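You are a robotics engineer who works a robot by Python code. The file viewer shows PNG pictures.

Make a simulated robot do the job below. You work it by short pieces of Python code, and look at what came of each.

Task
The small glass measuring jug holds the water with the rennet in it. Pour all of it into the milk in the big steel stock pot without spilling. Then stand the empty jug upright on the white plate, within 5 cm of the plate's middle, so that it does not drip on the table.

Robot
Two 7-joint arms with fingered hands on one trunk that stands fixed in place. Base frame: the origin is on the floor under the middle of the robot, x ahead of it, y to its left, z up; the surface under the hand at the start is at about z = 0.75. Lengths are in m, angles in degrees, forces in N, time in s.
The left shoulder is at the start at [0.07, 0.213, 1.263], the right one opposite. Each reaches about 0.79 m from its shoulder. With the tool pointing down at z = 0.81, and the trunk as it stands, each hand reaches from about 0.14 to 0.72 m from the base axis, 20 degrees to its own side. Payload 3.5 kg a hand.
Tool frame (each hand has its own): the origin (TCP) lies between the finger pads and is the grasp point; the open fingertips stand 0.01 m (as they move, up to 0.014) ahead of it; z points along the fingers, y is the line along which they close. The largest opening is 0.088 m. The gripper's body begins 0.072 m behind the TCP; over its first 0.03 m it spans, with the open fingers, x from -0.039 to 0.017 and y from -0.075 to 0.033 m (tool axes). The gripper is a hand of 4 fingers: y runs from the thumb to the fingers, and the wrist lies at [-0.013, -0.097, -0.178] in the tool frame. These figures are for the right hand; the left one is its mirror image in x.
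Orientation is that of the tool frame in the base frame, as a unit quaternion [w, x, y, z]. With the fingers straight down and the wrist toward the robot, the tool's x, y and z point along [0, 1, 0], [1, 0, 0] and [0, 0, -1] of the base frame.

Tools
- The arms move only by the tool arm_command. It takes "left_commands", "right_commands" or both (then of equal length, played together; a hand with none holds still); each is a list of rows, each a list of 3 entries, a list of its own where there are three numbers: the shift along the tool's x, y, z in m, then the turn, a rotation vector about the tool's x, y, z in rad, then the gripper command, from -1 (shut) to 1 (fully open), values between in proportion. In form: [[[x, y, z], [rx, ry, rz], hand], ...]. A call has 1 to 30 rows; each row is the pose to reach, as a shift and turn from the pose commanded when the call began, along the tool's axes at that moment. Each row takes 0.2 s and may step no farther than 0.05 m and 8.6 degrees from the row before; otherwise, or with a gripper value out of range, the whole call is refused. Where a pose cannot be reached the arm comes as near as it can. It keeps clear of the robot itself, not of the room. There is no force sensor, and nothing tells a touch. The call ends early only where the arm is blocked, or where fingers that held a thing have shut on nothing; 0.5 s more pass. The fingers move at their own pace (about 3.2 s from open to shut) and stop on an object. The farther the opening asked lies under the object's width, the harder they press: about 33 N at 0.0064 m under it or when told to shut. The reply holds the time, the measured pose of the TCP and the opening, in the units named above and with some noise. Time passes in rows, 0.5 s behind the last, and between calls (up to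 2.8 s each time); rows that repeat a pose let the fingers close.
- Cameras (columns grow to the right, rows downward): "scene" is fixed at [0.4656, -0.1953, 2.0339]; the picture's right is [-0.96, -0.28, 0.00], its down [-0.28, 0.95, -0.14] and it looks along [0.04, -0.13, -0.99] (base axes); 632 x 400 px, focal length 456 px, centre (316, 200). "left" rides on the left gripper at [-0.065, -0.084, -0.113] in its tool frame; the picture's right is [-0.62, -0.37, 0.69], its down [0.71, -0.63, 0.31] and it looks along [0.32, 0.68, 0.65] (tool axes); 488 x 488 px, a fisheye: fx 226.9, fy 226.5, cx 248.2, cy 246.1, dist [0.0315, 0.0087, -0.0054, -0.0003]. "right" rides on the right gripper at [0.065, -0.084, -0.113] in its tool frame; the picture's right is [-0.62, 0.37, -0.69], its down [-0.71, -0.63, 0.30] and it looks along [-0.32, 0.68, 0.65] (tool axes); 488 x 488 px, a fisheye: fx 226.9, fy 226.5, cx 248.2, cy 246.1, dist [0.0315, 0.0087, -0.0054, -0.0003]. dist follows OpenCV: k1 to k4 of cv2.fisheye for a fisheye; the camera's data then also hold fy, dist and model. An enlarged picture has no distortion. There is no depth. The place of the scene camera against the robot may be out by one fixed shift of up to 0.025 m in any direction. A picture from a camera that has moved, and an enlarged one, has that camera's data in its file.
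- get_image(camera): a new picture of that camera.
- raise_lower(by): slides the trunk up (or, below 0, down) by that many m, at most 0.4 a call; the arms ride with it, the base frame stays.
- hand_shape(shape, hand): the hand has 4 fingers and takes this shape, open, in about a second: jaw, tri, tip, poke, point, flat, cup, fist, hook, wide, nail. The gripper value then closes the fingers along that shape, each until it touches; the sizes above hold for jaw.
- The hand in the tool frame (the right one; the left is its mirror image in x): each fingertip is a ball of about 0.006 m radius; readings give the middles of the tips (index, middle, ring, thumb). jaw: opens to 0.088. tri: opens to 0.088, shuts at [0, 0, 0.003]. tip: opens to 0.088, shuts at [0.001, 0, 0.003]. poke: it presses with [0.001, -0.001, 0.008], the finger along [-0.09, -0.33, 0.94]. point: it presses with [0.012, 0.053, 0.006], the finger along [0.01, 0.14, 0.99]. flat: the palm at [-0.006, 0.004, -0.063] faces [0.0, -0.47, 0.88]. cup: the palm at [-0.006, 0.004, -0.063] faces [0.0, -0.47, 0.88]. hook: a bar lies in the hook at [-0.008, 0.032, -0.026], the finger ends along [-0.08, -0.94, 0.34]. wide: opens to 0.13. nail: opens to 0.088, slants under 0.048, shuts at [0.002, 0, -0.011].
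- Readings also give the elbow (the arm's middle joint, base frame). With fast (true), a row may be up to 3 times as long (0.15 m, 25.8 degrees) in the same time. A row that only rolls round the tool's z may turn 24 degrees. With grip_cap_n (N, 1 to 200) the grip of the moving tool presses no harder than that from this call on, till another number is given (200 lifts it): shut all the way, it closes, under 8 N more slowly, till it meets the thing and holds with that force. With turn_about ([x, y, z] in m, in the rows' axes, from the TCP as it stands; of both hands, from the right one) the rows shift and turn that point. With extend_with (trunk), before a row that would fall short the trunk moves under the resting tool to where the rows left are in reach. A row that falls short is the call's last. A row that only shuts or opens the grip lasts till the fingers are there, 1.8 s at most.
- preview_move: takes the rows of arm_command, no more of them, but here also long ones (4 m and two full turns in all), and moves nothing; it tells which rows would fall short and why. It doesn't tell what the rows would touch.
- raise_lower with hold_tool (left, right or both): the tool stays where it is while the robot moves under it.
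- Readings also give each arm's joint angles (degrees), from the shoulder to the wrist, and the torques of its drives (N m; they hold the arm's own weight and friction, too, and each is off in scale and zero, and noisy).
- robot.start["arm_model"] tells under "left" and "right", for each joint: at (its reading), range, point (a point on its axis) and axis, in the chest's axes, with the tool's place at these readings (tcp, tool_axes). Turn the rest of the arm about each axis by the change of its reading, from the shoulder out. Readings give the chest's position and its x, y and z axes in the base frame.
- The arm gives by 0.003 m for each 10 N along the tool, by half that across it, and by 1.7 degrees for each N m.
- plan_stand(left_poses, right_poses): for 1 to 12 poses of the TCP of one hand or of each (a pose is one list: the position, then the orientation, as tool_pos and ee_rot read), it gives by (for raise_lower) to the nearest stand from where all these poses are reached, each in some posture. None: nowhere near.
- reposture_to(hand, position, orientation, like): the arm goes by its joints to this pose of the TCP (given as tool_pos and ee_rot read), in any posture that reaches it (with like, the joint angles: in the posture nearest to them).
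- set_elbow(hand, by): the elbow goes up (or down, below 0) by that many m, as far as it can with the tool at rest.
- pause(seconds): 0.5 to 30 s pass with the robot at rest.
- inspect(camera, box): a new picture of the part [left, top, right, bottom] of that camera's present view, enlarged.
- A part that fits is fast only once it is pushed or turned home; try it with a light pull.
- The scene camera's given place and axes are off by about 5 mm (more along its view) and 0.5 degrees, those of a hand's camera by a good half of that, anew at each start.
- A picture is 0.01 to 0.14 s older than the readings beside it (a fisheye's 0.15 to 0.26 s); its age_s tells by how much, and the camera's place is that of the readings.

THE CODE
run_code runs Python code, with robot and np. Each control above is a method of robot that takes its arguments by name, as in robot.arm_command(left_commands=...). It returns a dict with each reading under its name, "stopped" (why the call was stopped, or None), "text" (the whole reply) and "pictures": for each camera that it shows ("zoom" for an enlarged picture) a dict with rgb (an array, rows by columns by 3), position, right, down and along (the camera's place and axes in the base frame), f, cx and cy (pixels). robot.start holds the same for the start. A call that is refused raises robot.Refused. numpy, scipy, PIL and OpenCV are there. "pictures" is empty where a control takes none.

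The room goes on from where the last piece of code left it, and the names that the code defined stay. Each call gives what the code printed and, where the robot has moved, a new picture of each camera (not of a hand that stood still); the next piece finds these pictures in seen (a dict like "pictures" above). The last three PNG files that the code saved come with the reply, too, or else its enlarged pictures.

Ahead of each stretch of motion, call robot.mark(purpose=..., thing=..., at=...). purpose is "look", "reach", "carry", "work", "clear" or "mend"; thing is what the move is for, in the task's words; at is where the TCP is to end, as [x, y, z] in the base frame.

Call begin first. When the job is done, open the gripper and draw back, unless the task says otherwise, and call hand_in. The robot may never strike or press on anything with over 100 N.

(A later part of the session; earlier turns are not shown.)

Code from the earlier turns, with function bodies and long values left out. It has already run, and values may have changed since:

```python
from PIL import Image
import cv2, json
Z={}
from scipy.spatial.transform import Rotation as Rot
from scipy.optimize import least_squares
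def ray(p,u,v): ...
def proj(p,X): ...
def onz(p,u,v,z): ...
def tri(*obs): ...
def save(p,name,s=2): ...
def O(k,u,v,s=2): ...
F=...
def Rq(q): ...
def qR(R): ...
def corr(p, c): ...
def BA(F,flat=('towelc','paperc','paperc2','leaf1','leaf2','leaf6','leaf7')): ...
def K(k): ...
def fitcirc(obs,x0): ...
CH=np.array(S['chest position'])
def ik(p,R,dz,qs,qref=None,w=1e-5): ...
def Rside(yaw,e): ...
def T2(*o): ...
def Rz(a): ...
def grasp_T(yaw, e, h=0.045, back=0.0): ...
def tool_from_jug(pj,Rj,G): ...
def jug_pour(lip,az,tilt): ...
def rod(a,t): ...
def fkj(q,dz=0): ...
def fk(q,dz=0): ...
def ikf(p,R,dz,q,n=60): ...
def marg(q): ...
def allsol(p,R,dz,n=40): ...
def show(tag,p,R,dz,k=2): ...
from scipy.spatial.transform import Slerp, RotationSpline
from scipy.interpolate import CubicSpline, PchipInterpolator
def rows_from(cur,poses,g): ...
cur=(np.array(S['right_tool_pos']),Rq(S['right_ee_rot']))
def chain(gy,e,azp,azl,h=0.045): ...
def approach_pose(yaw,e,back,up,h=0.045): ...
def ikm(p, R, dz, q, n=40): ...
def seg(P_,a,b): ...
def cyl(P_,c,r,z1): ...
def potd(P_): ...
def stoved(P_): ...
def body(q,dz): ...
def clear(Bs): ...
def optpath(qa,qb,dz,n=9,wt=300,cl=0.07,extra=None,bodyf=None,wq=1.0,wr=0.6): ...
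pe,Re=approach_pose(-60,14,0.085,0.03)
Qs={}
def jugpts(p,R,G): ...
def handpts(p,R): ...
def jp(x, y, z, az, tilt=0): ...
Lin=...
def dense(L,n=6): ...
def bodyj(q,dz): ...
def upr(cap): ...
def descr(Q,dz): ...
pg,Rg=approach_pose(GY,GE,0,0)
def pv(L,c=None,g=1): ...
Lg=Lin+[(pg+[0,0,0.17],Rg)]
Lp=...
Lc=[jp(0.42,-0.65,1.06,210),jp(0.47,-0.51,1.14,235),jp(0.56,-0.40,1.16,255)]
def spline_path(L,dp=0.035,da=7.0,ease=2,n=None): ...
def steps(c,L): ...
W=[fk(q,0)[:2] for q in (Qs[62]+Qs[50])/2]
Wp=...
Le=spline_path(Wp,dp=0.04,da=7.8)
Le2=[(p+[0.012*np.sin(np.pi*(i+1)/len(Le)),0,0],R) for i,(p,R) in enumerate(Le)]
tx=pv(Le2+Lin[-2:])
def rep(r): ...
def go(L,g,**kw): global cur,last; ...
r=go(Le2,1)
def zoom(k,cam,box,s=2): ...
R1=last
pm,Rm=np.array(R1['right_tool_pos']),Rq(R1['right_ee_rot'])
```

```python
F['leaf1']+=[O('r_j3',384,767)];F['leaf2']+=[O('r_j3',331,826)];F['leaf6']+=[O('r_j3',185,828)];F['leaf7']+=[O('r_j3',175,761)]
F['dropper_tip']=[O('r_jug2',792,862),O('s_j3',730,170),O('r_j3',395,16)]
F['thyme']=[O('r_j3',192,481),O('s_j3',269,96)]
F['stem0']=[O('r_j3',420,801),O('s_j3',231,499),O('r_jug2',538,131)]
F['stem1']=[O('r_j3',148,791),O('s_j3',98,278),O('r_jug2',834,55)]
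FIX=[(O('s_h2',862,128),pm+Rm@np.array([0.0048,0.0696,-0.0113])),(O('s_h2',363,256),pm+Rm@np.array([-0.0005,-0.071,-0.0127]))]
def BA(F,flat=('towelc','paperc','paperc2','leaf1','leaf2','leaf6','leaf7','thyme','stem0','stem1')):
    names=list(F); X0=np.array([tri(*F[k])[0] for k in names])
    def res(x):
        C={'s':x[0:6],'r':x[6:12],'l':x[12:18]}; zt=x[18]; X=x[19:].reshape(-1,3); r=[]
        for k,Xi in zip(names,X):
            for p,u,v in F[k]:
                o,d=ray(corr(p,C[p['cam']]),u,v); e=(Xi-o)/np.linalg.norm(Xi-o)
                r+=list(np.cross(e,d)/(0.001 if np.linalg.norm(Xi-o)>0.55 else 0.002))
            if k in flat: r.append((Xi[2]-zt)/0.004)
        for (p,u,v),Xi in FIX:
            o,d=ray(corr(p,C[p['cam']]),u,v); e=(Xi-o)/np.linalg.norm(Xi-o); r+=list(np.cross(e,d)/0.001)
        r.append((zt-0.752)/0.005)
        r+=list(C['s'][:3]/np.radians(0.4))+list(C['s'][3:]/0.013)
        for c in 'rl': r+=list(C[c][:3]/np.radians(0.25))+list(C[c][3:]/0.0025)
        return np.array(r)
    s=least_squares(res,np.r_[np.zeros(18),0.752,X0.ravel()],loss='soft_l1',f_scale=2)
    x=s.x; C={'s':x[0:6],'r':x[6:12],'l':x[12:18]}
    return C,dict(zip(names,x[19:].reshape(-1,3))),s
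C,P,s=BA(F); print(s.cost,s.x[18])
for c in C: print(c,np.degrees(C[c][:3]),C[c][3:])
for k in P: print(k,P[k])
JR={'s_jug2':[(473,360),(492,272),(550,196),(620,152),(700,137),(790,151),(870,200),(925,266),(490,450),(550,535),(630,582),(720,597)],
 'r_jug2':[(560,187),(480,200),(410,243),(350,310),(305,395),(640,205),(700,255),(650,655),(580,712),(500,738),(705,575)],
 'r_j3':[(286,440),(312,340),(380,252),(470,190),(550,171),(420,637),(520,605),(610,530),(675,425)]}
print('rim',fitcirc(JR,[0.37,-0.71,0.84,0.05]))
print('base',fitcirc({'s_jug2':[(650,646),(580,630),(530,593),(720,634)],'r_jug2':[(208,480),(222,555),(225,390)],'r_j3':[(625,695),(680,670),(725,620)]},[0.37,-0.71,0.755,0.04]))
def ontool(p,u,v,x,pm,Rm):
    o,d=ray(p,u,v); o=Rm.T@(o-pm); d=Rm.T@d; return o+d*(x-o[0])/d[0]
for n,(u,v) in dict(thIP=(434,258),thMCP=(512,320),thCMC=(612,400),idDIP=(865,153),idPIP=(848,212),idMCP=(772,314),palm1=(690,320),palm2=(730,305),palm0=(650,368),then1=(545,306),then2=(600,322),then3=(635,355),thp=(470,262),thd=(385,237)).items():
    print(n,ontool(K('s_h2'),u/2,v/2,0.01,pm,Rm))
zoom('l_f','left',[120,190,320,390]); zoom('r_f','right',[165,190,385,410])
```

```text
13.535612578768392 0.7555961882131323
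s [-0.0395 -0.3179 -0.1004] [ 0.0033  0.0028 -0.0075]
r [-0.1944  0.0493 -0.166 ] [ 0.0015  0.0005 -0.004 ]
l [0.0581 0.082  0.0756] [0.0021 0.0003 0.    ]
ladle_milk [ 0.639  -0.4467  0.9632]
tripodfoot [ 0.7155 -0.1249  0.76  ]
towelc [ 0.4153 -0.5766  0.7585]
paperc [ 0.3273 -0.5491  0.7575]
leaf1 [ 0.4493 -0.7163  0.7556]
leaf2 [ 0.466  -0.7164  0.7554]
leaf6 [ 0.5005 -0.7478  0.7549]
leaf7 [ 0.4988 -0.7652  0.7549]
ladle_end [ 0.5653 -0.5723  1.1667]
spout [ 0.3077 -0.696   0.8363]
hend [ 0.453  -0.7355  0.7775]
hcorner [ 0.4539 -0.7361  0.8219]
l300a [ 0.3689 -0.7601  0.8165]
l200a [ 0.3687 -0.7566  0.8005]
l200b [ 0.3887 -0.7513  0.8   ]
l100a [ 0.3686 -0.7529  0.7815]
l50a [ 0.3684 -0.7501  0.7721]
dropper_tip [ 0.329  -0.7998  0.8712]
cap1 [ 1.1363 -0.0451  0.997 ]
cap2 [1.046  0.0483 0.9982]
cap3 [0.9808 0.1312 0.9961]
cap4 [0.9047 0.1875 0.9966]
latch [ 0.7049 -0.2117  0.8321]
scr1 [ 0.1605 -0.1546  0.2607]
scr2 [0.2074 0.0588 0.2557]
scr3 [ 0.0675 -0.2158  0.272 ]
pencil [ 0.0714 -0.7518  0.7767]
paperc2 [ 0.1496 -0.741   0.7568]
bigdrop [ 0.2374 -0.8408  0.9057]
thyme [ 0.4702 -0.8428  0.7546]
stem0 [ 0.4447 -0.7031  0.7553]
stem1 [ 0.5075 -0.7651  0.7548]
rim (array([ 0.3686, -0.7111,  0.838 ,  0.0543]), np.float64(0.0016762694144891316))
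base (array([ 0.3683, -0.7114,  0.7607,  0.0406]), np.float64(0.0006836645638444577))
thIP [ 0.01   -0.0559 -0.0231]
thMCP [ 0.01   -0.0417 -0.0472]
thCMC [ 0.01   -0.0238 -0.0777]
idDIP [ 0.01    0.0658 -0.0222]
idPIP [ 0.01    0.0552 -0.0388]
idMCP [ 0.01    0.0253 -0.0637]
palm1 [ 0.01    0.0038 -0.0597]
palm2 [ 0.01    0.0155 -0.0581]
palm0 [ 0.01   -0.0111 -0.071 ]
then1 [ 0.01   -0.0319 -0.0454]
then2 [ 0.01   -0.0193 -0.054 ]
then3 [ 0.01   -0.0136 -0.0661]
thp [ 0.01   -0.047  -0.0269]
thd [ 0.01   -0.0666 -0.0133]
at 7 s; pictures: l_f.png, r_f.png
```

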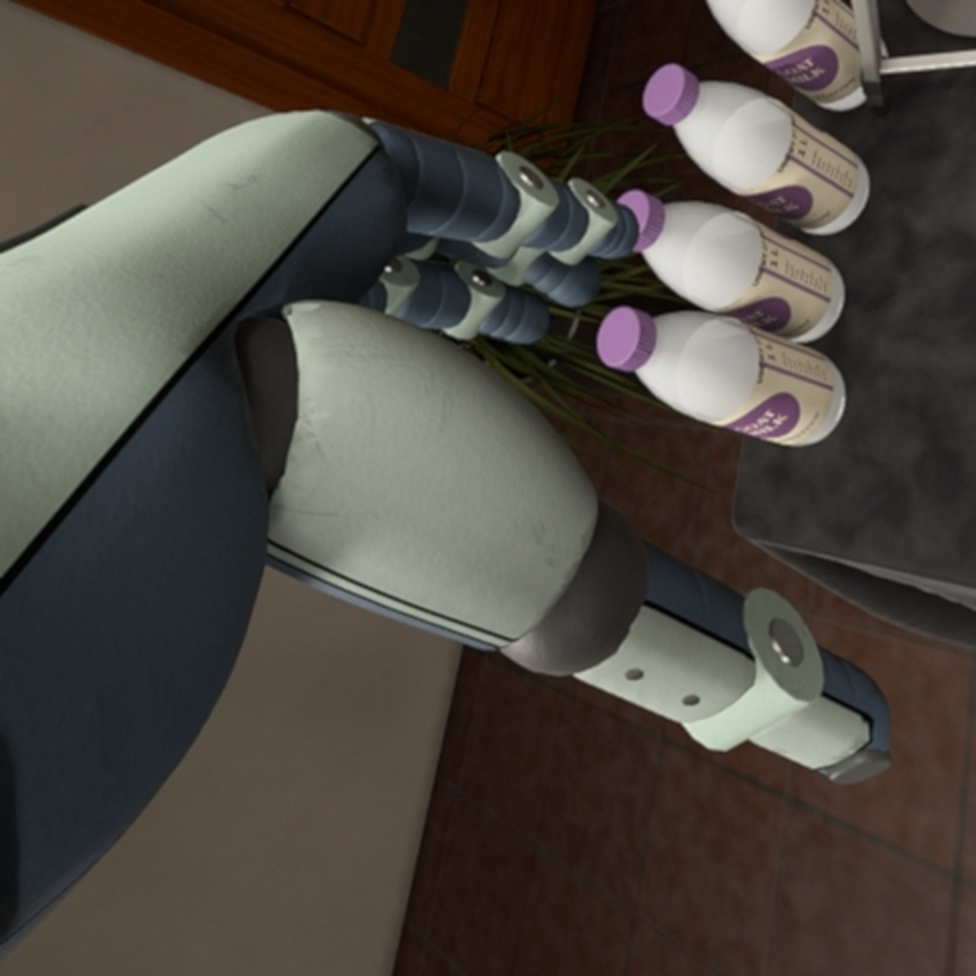

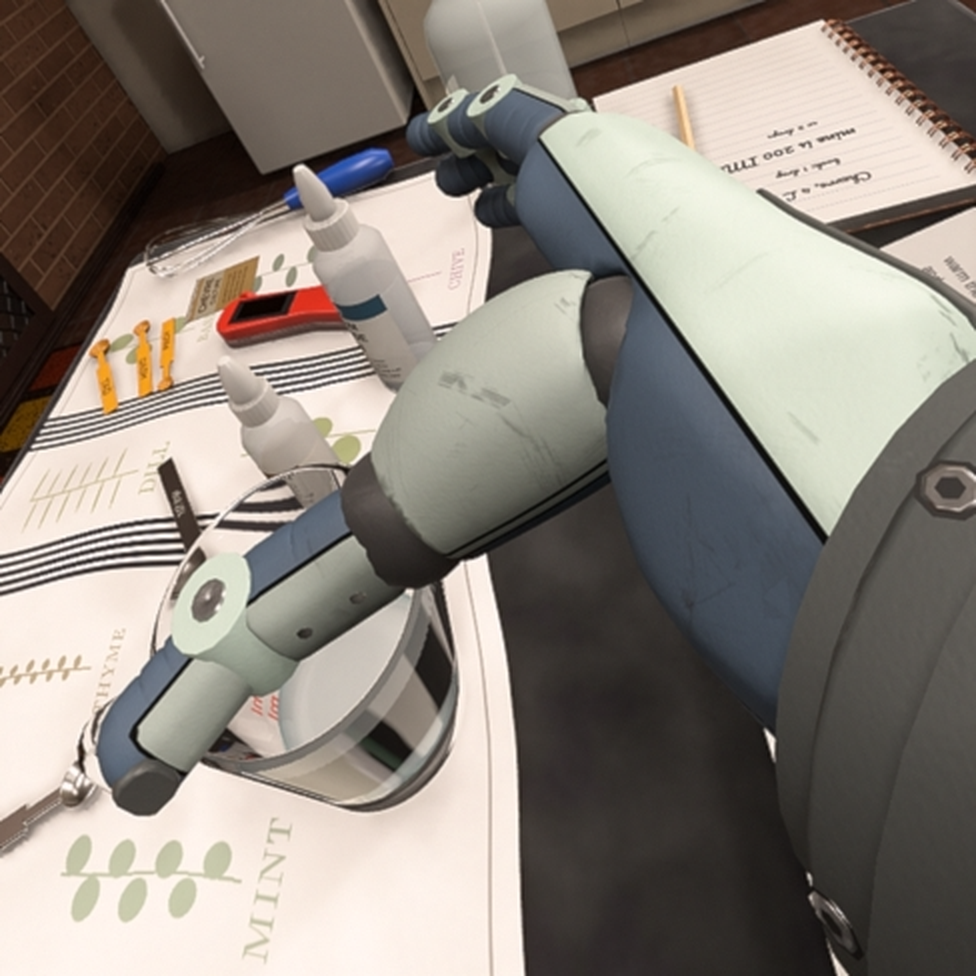

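```python
pl,Rl=np.array(R1['left_tool_pos']),Rq(R1['left_ee_rot'])
for x in (0.007,0.01,0.013,0.016):
    print(x)
    for n,(u,v) in dict(thIP=(787,642),idPIP=(531,178),idDIP=(592,200)).items(): print('  L',n,ontool(K('l_f'),u/2,v/2,-x,pl,Rl))
for n,(a,b) in dict(thIP=((208,600),(434,258)),idPIP=((492,93),(848,212)),idDIP=((447,106),(865,153)),thMCP=((400,520),(512,320)),thtip=((143,762),(363,256))).items():
    X,e=T2(('r_f',*a),('s_h2',*b)); print('R',n,Rm.T@(X-pm),e)
print('L thMCP',ontool(K('l_f'),575/2,590/2,-0.002,pl,Rl),'tip',ontool(K('l_f'),845/2,735/2,0,pl,Rl))
```

```text
0.007
  L thIP [-0.007  -0.0472 -0.0149]
  L idPIP [-0.007   0.0485 -0.0208]
  L idDIP [-0.007   0.0513 -0.0034]
0.01
  L thIP [-0.01   -0.0492 -0.0199]
  L idPIP [-0.01    0.0417 -0.0255]
  L idDIP [-0.01    0.0444 -0.009 ]
0.013
  L thIP [-0.013  -0.0511 -0.0249]
  L idPIP [-0.013   0.0349 -0.0302]
  L idDIP [-0.013   0.0374 -0.0146]
0.016
  L thIP [-0.016  -0.053  -0.0299]
  L idPIP [-0.016   0.0281 -0.0349]
  L idDIP [-0.016   0.0305 -0.0202]
R thIP [ 0.0082 -0.0571 -0.0219] [0.0017, 0.0017]
R idPIP [ 0.012   0.0542 -0.0391] [0.0007, 0.0007]
R idDIP [ 0.0099  0.0655 -0.0212] [0.001, 0.001]
R thMCP [-0.0056 -0.0377 -0.0379] [0.0012, 0.0012]
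R thtip [ 0.0011 -0.0741 -0.0129] [0.0024, 0.0024]
L thMCP [-0.002  -0.0384 -0.0423] tip [ 0.     -0.0556 -0.0009]
at 7 s; pictures: none, as the robot has not moved
```

```python
JUG=np.array([0.3684,-0.7112,0.753])
Wa=[cur]+[(p+[0,0,0.14],R) for p,R in (approach_pose(-72,13,0.045,0.008,0.044),approach_pose(-84,13,0.004,0,0.044))]
La=spline_path(Wa,dp=0.012,da=4); print(steps(cur,La),pv(La))
print(fk(np.array(last['right_joint angles']),-0.14)[2][3:6])
r=robot.raise_lower(by=-0.14); rep(r); last=r; cur=(cur[0]+[0,0,-0.14],cur[1])
print(np.array(r['right_tool_pos'])-cur[0])
zoom('s_j4','scene',[350,60,470,170]); zoom('r_j4','right',[130,190,350,410])
```

```text
(11, np.float64(0.0102), np.float64(2.8)) every row is in reach
[[ 0.156  -0.4868  1.052 ]
 [ 0.2529 -0.4517  0.8536]
 [ 0.3227 -0.4333  0.8582]]
{'stopped': None, 't': 8.9, 'right_tool_pos': [0.3268, -0.6367, 0.8254], 'right_ee_rot': [0.306, 0.683, -0.395, 0.533], 'right_gripper_width': 0.1298, 'right_shape': 'wide', 'right_fingertips': [[0.0045, 0.0694, -0.0124], [-0.0092, 0.0705, -0.0107], [-0.0232, 0.0702, -0.0145], [0.0003, -0.0716, -0.0132]], 'right_joint angles': [59.2, 72.5, 56.3, 91.6, -67.6, 113.3, -8.3], 'right_joint torques': [5.9, 5.39, 3.3, -0.32, -0.59, 0.03, -0.07], 'right_elbow': [0.1593, -0.4864, 1.0531], 'chest position': [0.0032, -0.0026, 1.124]}
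[-0.002  -0.0013 -0.0006]
at 9 s; pictures: scene, right, left, s_j4.png, r_j4.png
```

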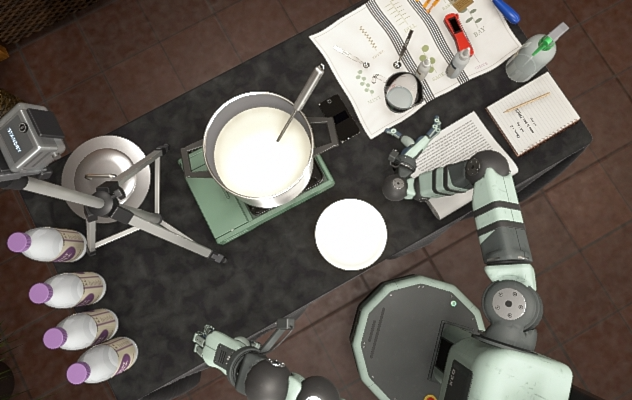

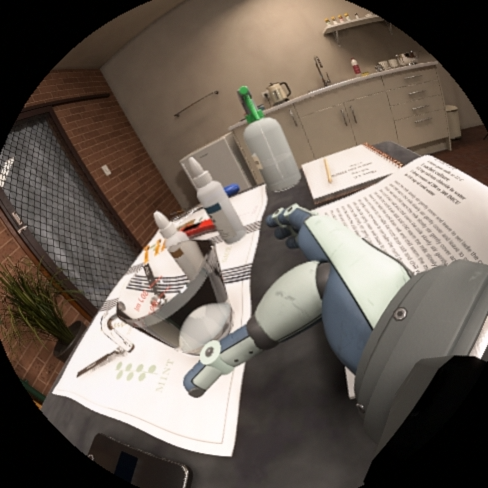

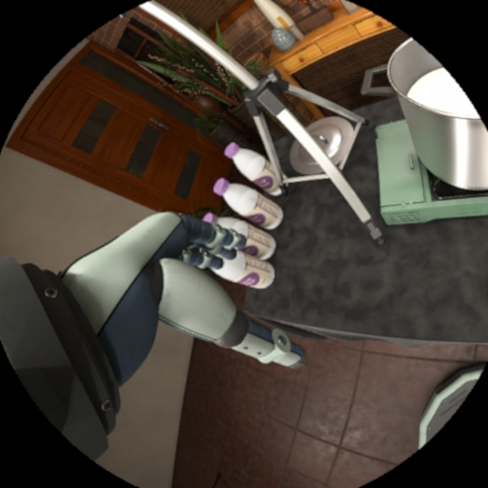

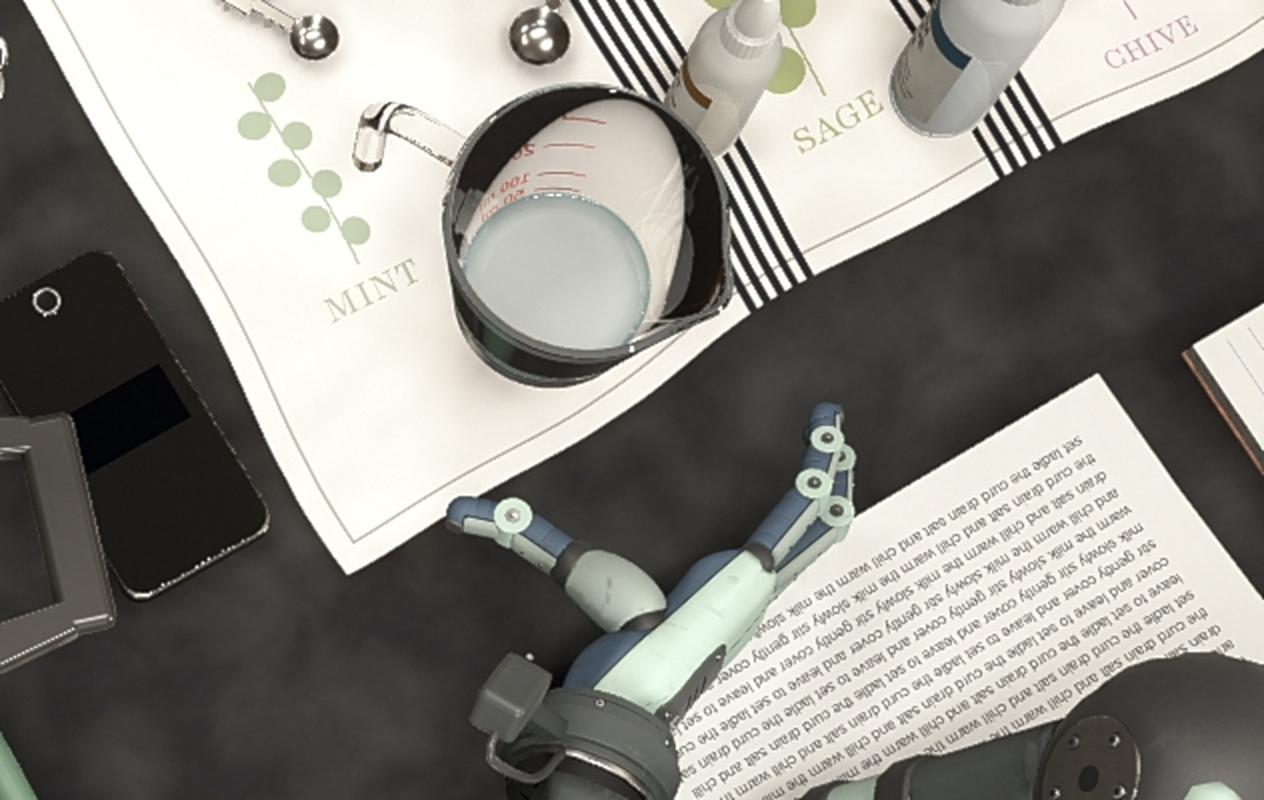

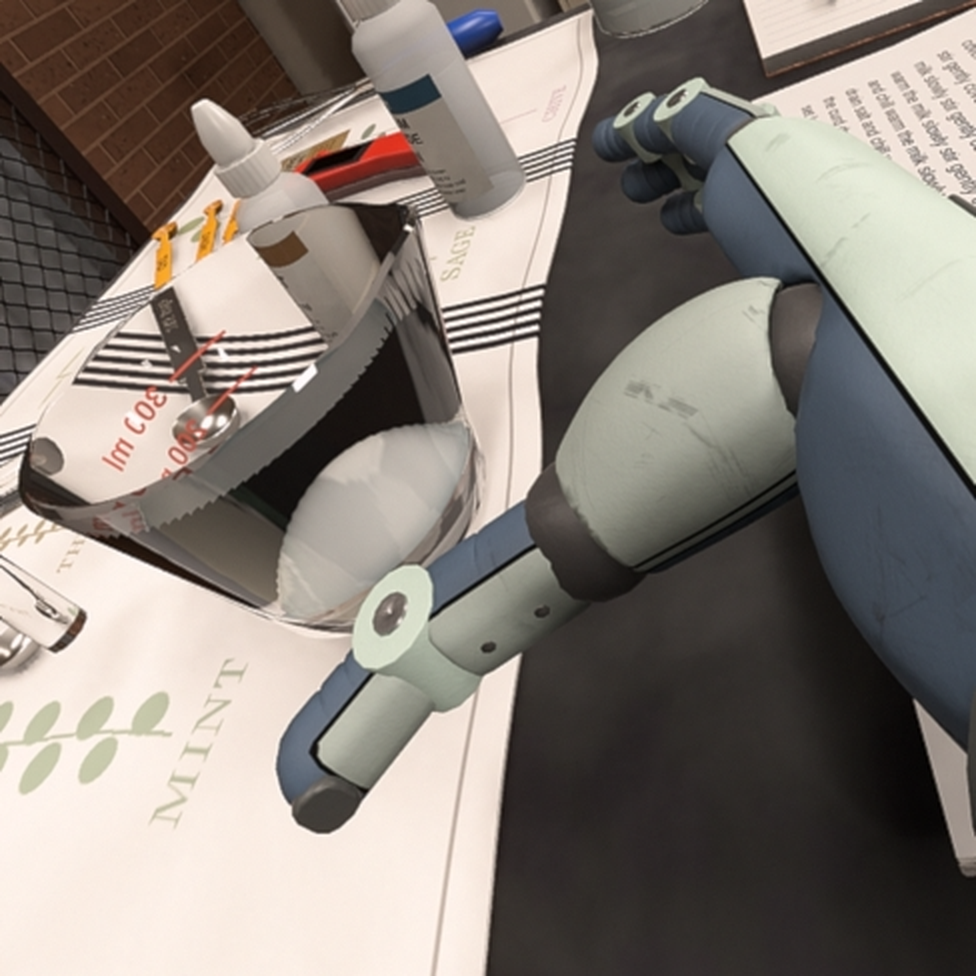

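```python
pm2,Rm2=np.array(last['right_tool_pos']),Rq(last['right_ee_rot'])
F['leaf1']+=[O('r_j4',149,712)];F['leaf2']+=[O('r_j4',96,760)];F['stem0']+=[O('r_j4',172,735)]
F['dropper_tip']+=[O('r_j4',202,105)];F['hend']+=[O('r_j4',66,629)];F['spout']+=[O('r_j4',410,207)]
FIX+=[(O('s_j4',826,419),pm2+Rm2@np.array([0.0048,0.0696,-0.0113])),(O('s_j4',461,513),pm2+Rm2@np.array([-0.0005,-0.071,-0.0127]))]
C,P,s=BA(F); print(s.cost,s.x[18])
for c in C: print(c,np.degrees(C[c][:3]),C[c][3:])
for k in ('leaf1','leaf2','stem0','hend','hcorner','spout','dropper_tip'): print(k,P[k],tri(*[(corr(p,C[p['cam']]),u,v) for p,u,v in F[k]])[1])
JR['r_j4']=[(20,490),(45,415),(130,315),(250,230),(120,500),(230,432),(310,365)]
print('rim',fitcirc(JR,[0.37,-0.71,0.84,0.05]))
def overlay(k,curves,name=None):
    im=cv2.resize(np.asarray(Z[k]['rgb']).astype('uint8'),None,fx=2,fy=2,interpolation=cv2.INTER_CUBIC)
    for X in curves:
        for u,v in 2*proj(K(k),X): cv2.circle(im,(int(u),int(v)),2,(0,200,0),-1)
    Image.fromarray(im).save((name or k)+'_o.png')
def circ(c,r,R=np.eye(3),n=48):
    a=np.linspace(0,2*np.pi,n,endpoint=False); return np.array(c)+np.c_[r*np.cos(a),r*np.sin(a),0*a]@R.T
cv=[circ([0.3684,-0.7112,0.838],0.0543),circ([0.3684,-0.7112,0.7607],0.0406)]
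overlay('r_j4',cv)
```

```text
24.019495652710305 0.7519670890231245
s [-0.0737 -0.2789  0.0732] [ 0.0005  0.0019 -0.0124]
r [-0.4078  0.04   -0.0681] [ 0.0032 -0.0023 -0.0049]
l [0.1423 0.0004 0.1534] [ 0.0009 -0.001   0.001 ]
leaf1 [ 0.4505 -0.7189  0.7503] [0.0001, 0.0001, 0.0005, 0.0005]
leaf2 [ 0.4675 -0.719   0.7504] [0.0001, 0.0003, 0.0003, 0.0006]
stem0 [ 0.4461 -0.706   0.7491] [0.0004, 0.0005, 0.0003, 0.0006]
hend [ 0.4528 -0.735   0.78  ] [0.0007, 0.0007, 0.0003]
hcorner [ 0.4545 -0.7376  0.8203] [0.0002, 0.0002]
spout [ 0.3085 -0.697   0.8354] [0.0016, 0.0018, 0.001]
dropper_tip [ 0.3277 -0.8013  0.87  ] [0.0013, 0.0004, 0.0012, 0.0006]
rim (array([ 0.3684, -0.7127,  0.8358,  0.0545]), np.float64(0.0026864904304911633))
at 9 s; pictures: r_j4_o.png
```

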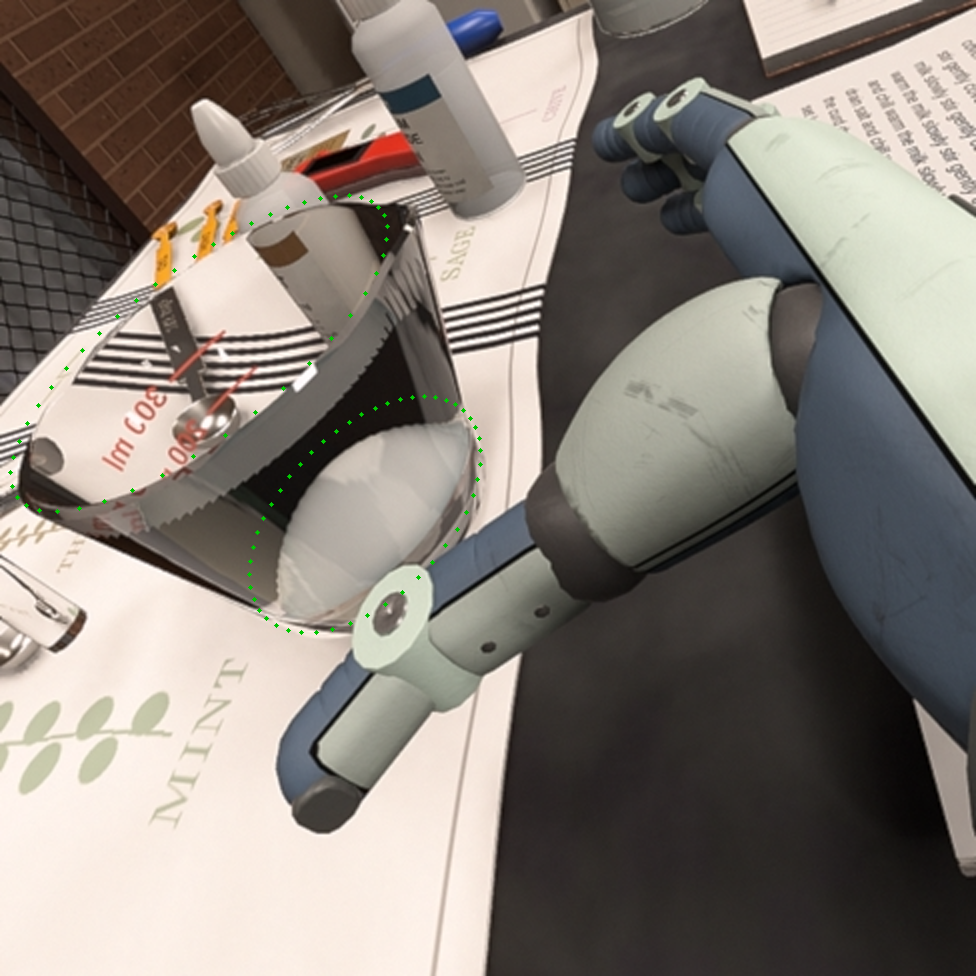

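```python
JUG=np.array([0.3684,-0.712,0.752]); cur=(pm2,Rm2)
pg,Rg=approach_pose(-85,13,0.003,0,0.043)
La=spline_path([cur,approach_pose(-73,13,0.045,0.008,0.043),(pg,Rg)],dp=0.012,da=4); tx=pv(La); print(steps(cur,La),tx); assert tx.startswith('every')
q=np.array(last['right_joint angles'])
for p,R in La: q,e=ikf(p,R,-0.139,q)
print(q.round(0),e,fk(q,-0.139)[2][3:6])
robot.mark(purpose='reach',thing='small glass measuring jug',at=[float(v) for v in pg])
go(La,1)
print(fk(np.array(last['right_joint angles']),last['chest position'][2]-CH[2])[2][3:6])
zoom('s_j5','scene',[355,60,445,150]); zoom('r_j5','right',[110,180,330,400])
```

```text
(11, np.float64(0.0104), np.float64(2.9)) every row is in reach
[ 41.  38. 125.  18. -39.  88. -13.] 9.40742154604662e-05 [[ 0.2452 -0.3748  0.9485]
 [ 0.3907 -0.4828  0.8176]
 [ 0.4492 -0.525   0.8228]]
{'stopped': None, 't': 11.7, 'right_tool_pos': [0.3706, -0.7088, 0.7955], 'right_ee_rot': [0.424, 0.575, -0.529, 0.459], 'right_gripper_width': 0.1298, 'right_shape': 'wide', 'right_fingertips': [[0.0045, 0.0694, -0.0124], [-0.0092, 0.0705, -0.0107], [-0.0232, 0.0702, -0.0145], [0.0003, -0.0716, -0.0132]], 'right_joint angles': [39.9, 40.1, 123.4, 22.8, -39.8, 91.2, -12.3], 'right_joint torques': [9.94, 8.26, 1.63, 0.4, -0.81, -0.02, -0.07], 'right_elbow': [0.2373, -0.3839, 0.9513], "right joints allow a turn about the tool's z of": [30.0, -210.0], 'chest position': [0.0031, -0.0033, 1.1234]}
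err [0.0025 0.0002 0.0005] [-0.3108  0.0873 -0.3184]
[[ 0.2374 -0.3837  0.9487]
 [ 0.3887 -0.4847  0.8188]
 [ 0.4495 -0.5234  0.8248]]
at 12 s; pictures: scene, right, s_j5.png, r_j5.png
```

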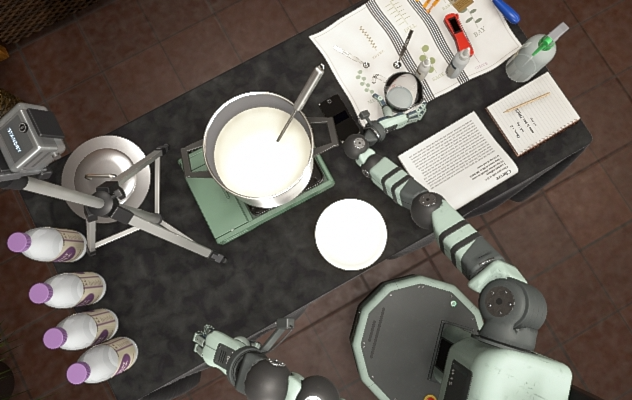

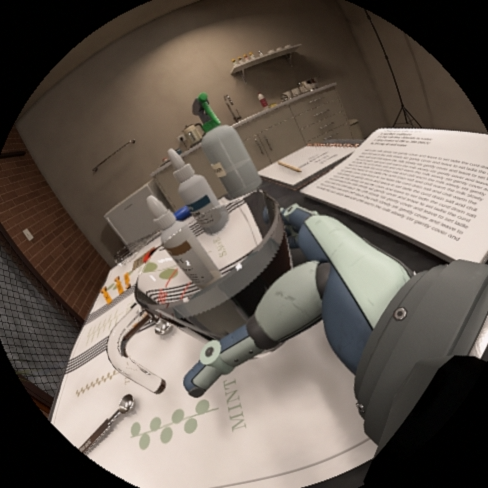

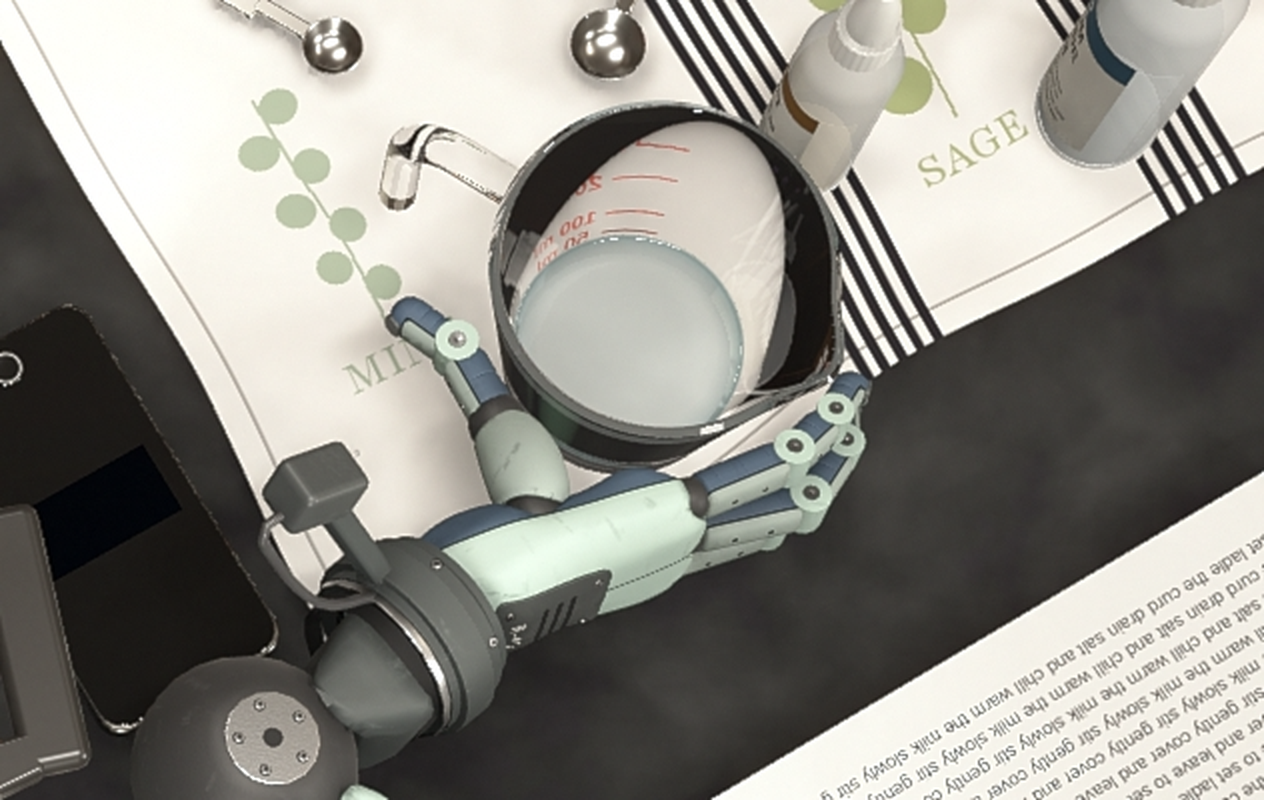

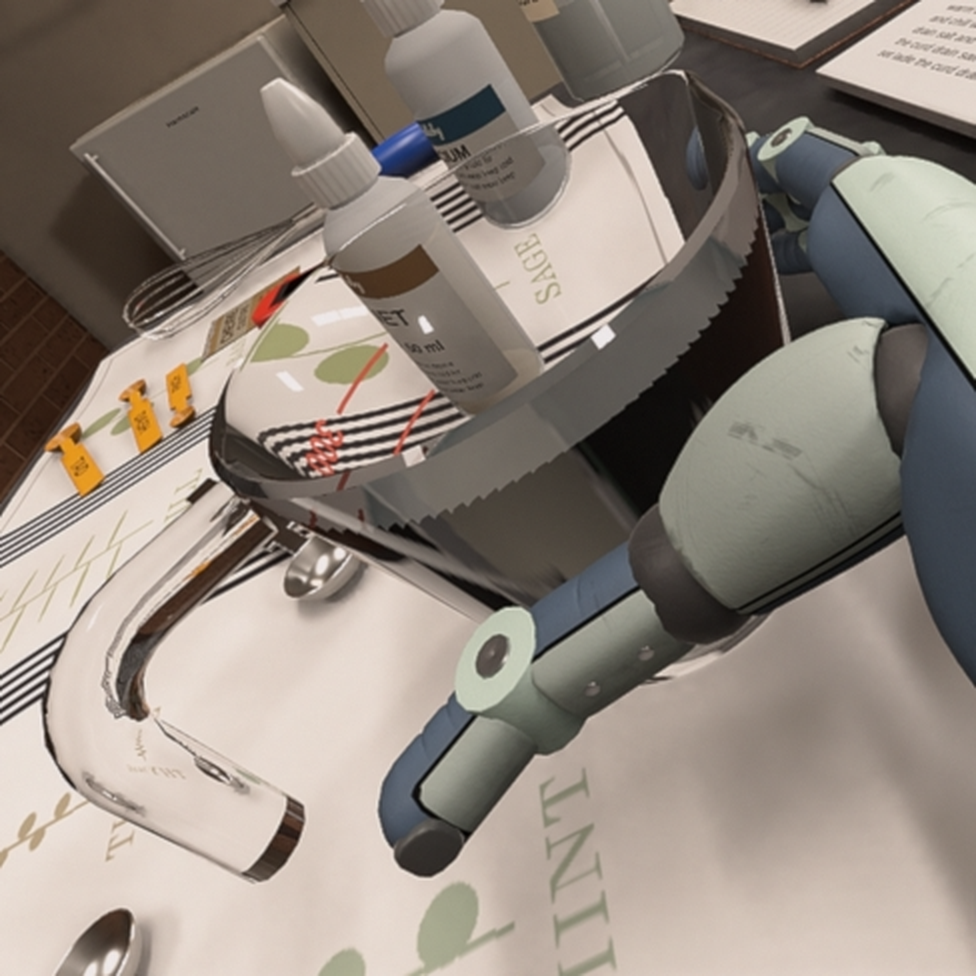

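```python
cur=(np.array(last['right_tool_pos']),Rq(last['right_ee_rot']))
pg2=(cur[0]+[-0.0015,-0.0025,0],cur[1])
go([pg2,pg2],[0.85,-1])
zoom('s_j6','scene',[355,60,445,150]); zoom('r_j6','right',[110,180,330,400])
```

```text
{'stopped': None, 't': 14.7, 'right_tool_pos': [0.3693, -0.7114, 0.7953], 'right_ee_rot': [0.424, 0.576, -0.527, 0.46], 'right_gripper_width': 0.0837, 'right_shape': 'wide', 'right_fingertips': [[0.0043, 0.0457, 0.0017], [-0.0097, 0.0433, 0.0041], [-0.0229, 0.0396, 0.0005], [0.002, -0.0529, -0.0003]], 'right_joint angles': [39.9, 40.1, 123.6, 22.4, -39.2, 90.7, -11.8], 'right_joint torques': [9.88, 8.35, 1.79, 0.21, -0.95, 0.08, -0.03], 'right_elbow': [0.2385, -0.386, 0.9492], "right joints allow a turn about the tool's z of": [30.0, -210.0], 'chest position': [0.0035, -0.0033, 1.1233]}
err [ 0.0002 -0.0001 -0.0002] [-0.1171  0.0838  0.2408]
at 15 s; pictures: scene, right, s_j6.png, r_j6.png
```

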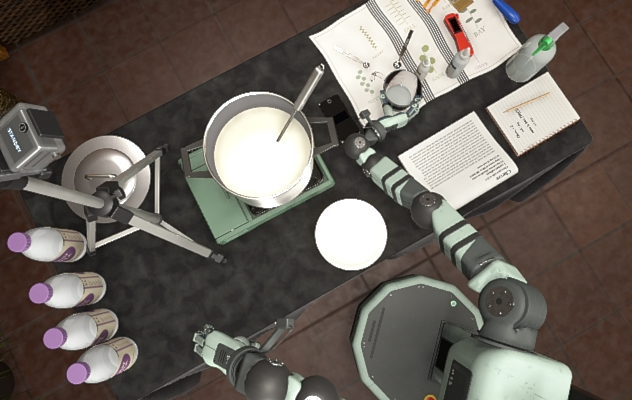

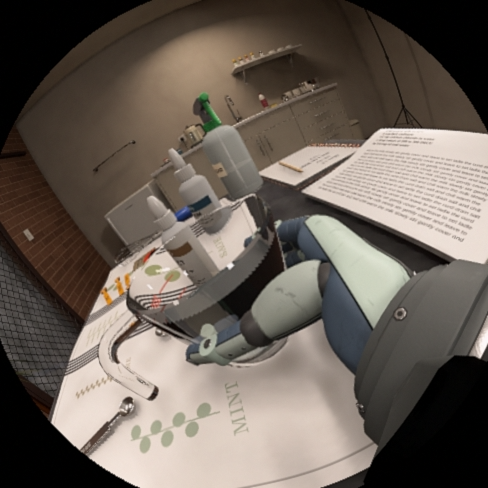

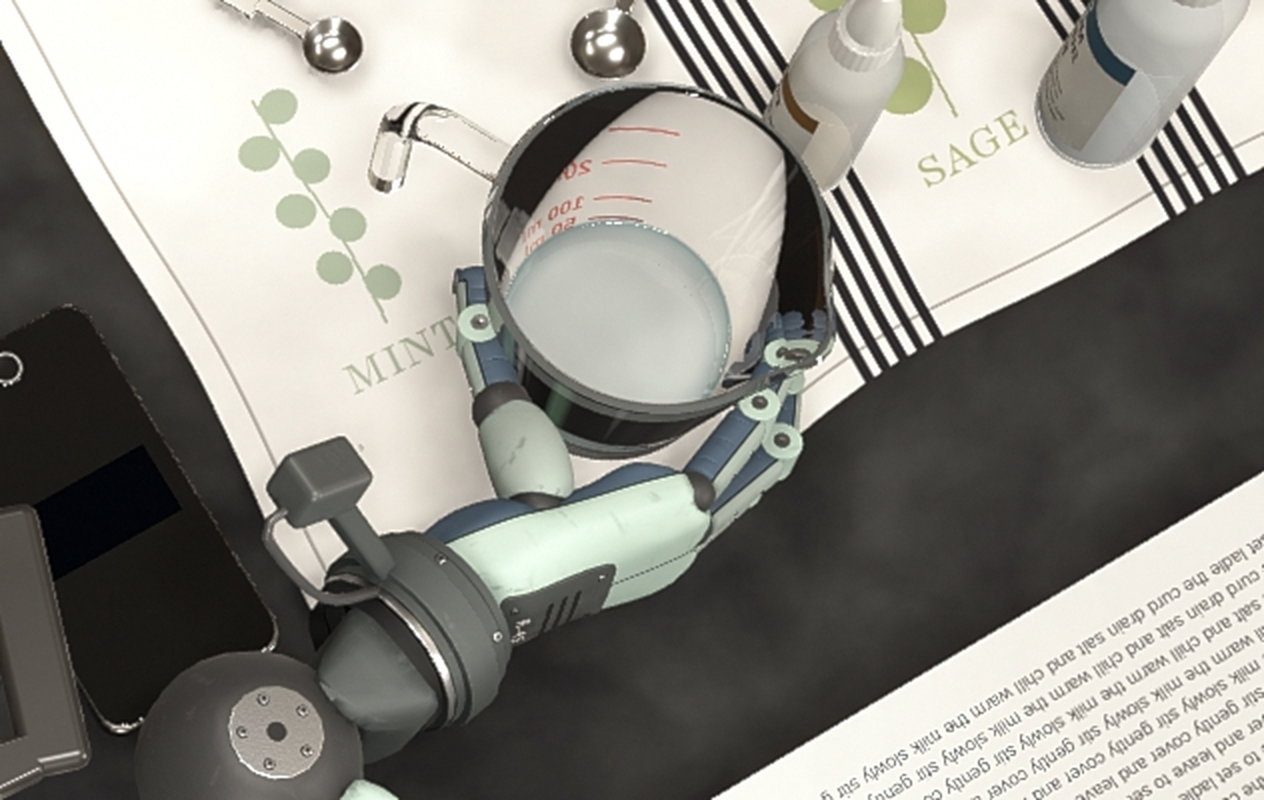

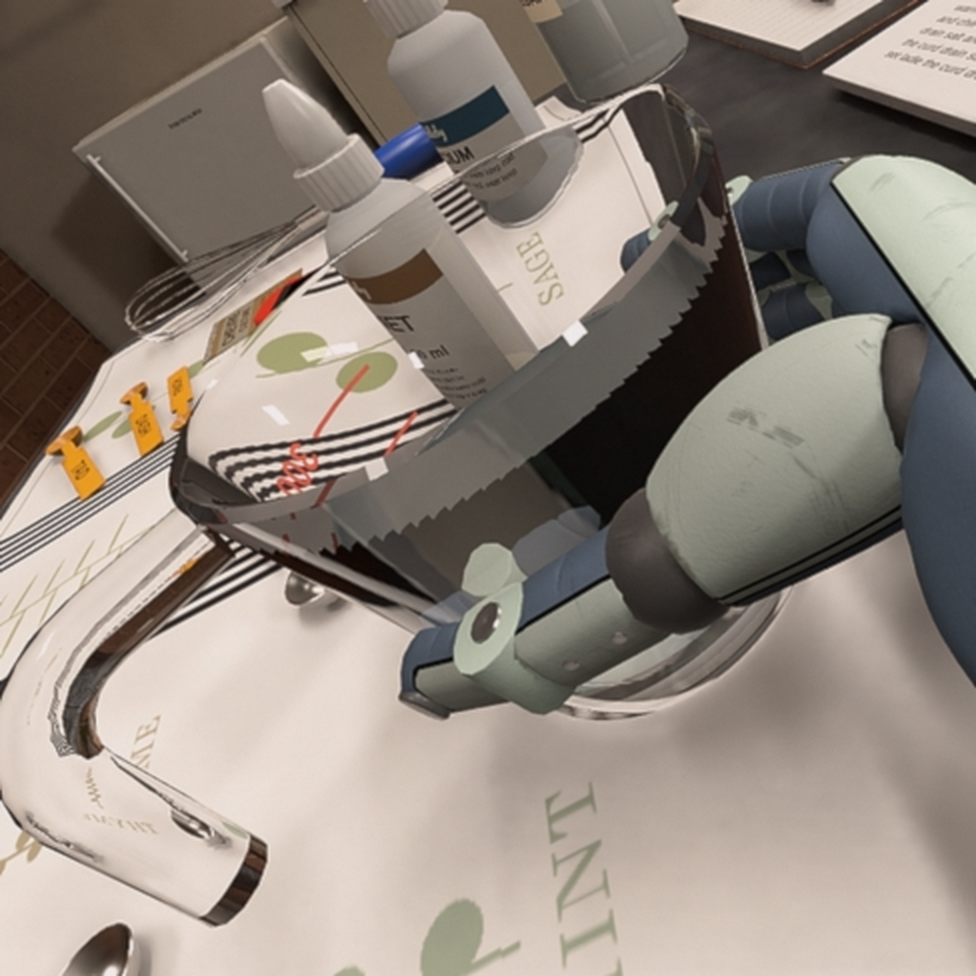

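```python
robot.mark(purpose='carry',thing='small glass measuring jug',at=[0.67,-0.33,1.16])
pgr=cur
go([(cur[0]+[0,0,h],cur[1]) for h in (0.003,0.009,0.018,0.026,0.03)],-1)
zoom('s_j7','scene',[355,60,445,150]); zoom('r_j7','right',[110,180,330,400])
```

```text
{'stopped': None, 't': 16.9, 'right_tool_pos': [0.3671, -0.7107, 0.8258], 'right_ee_rot': [0.423, 0.576, -0.529, 0.458], 'right_gripper_width': 0.0769, 'right_shape': 'wide', 'right_fingertips': [[0.005, 0.0481, 0.0016], [-0.0104, 0.0441, 0.0046], [-0.0224, 0.0422, 0.0006], [-0.0006, -0.0529, -0.0003]], 'right_joint angles': [39.7, 45.8, 117.4, 32.4, -54.0, 99.3, -26.2], 'right_joint torques': [11.31, 10.02, 2.13, -0.51, -0.89, -0.5, 0.15], 'right_elbow': [0.223, -0.4092, 0.9595], "right joints allow a turn about the tool's z of": [30.0, -360.0], 'chest position': [0.0052, -0.0035, 1.1235]}
err [-0.002   0.0006  0.0003] [0.175  0.0578 0.0646]
at 17 s; pictures: scene, right, s_j7.png, r_j7.png
```

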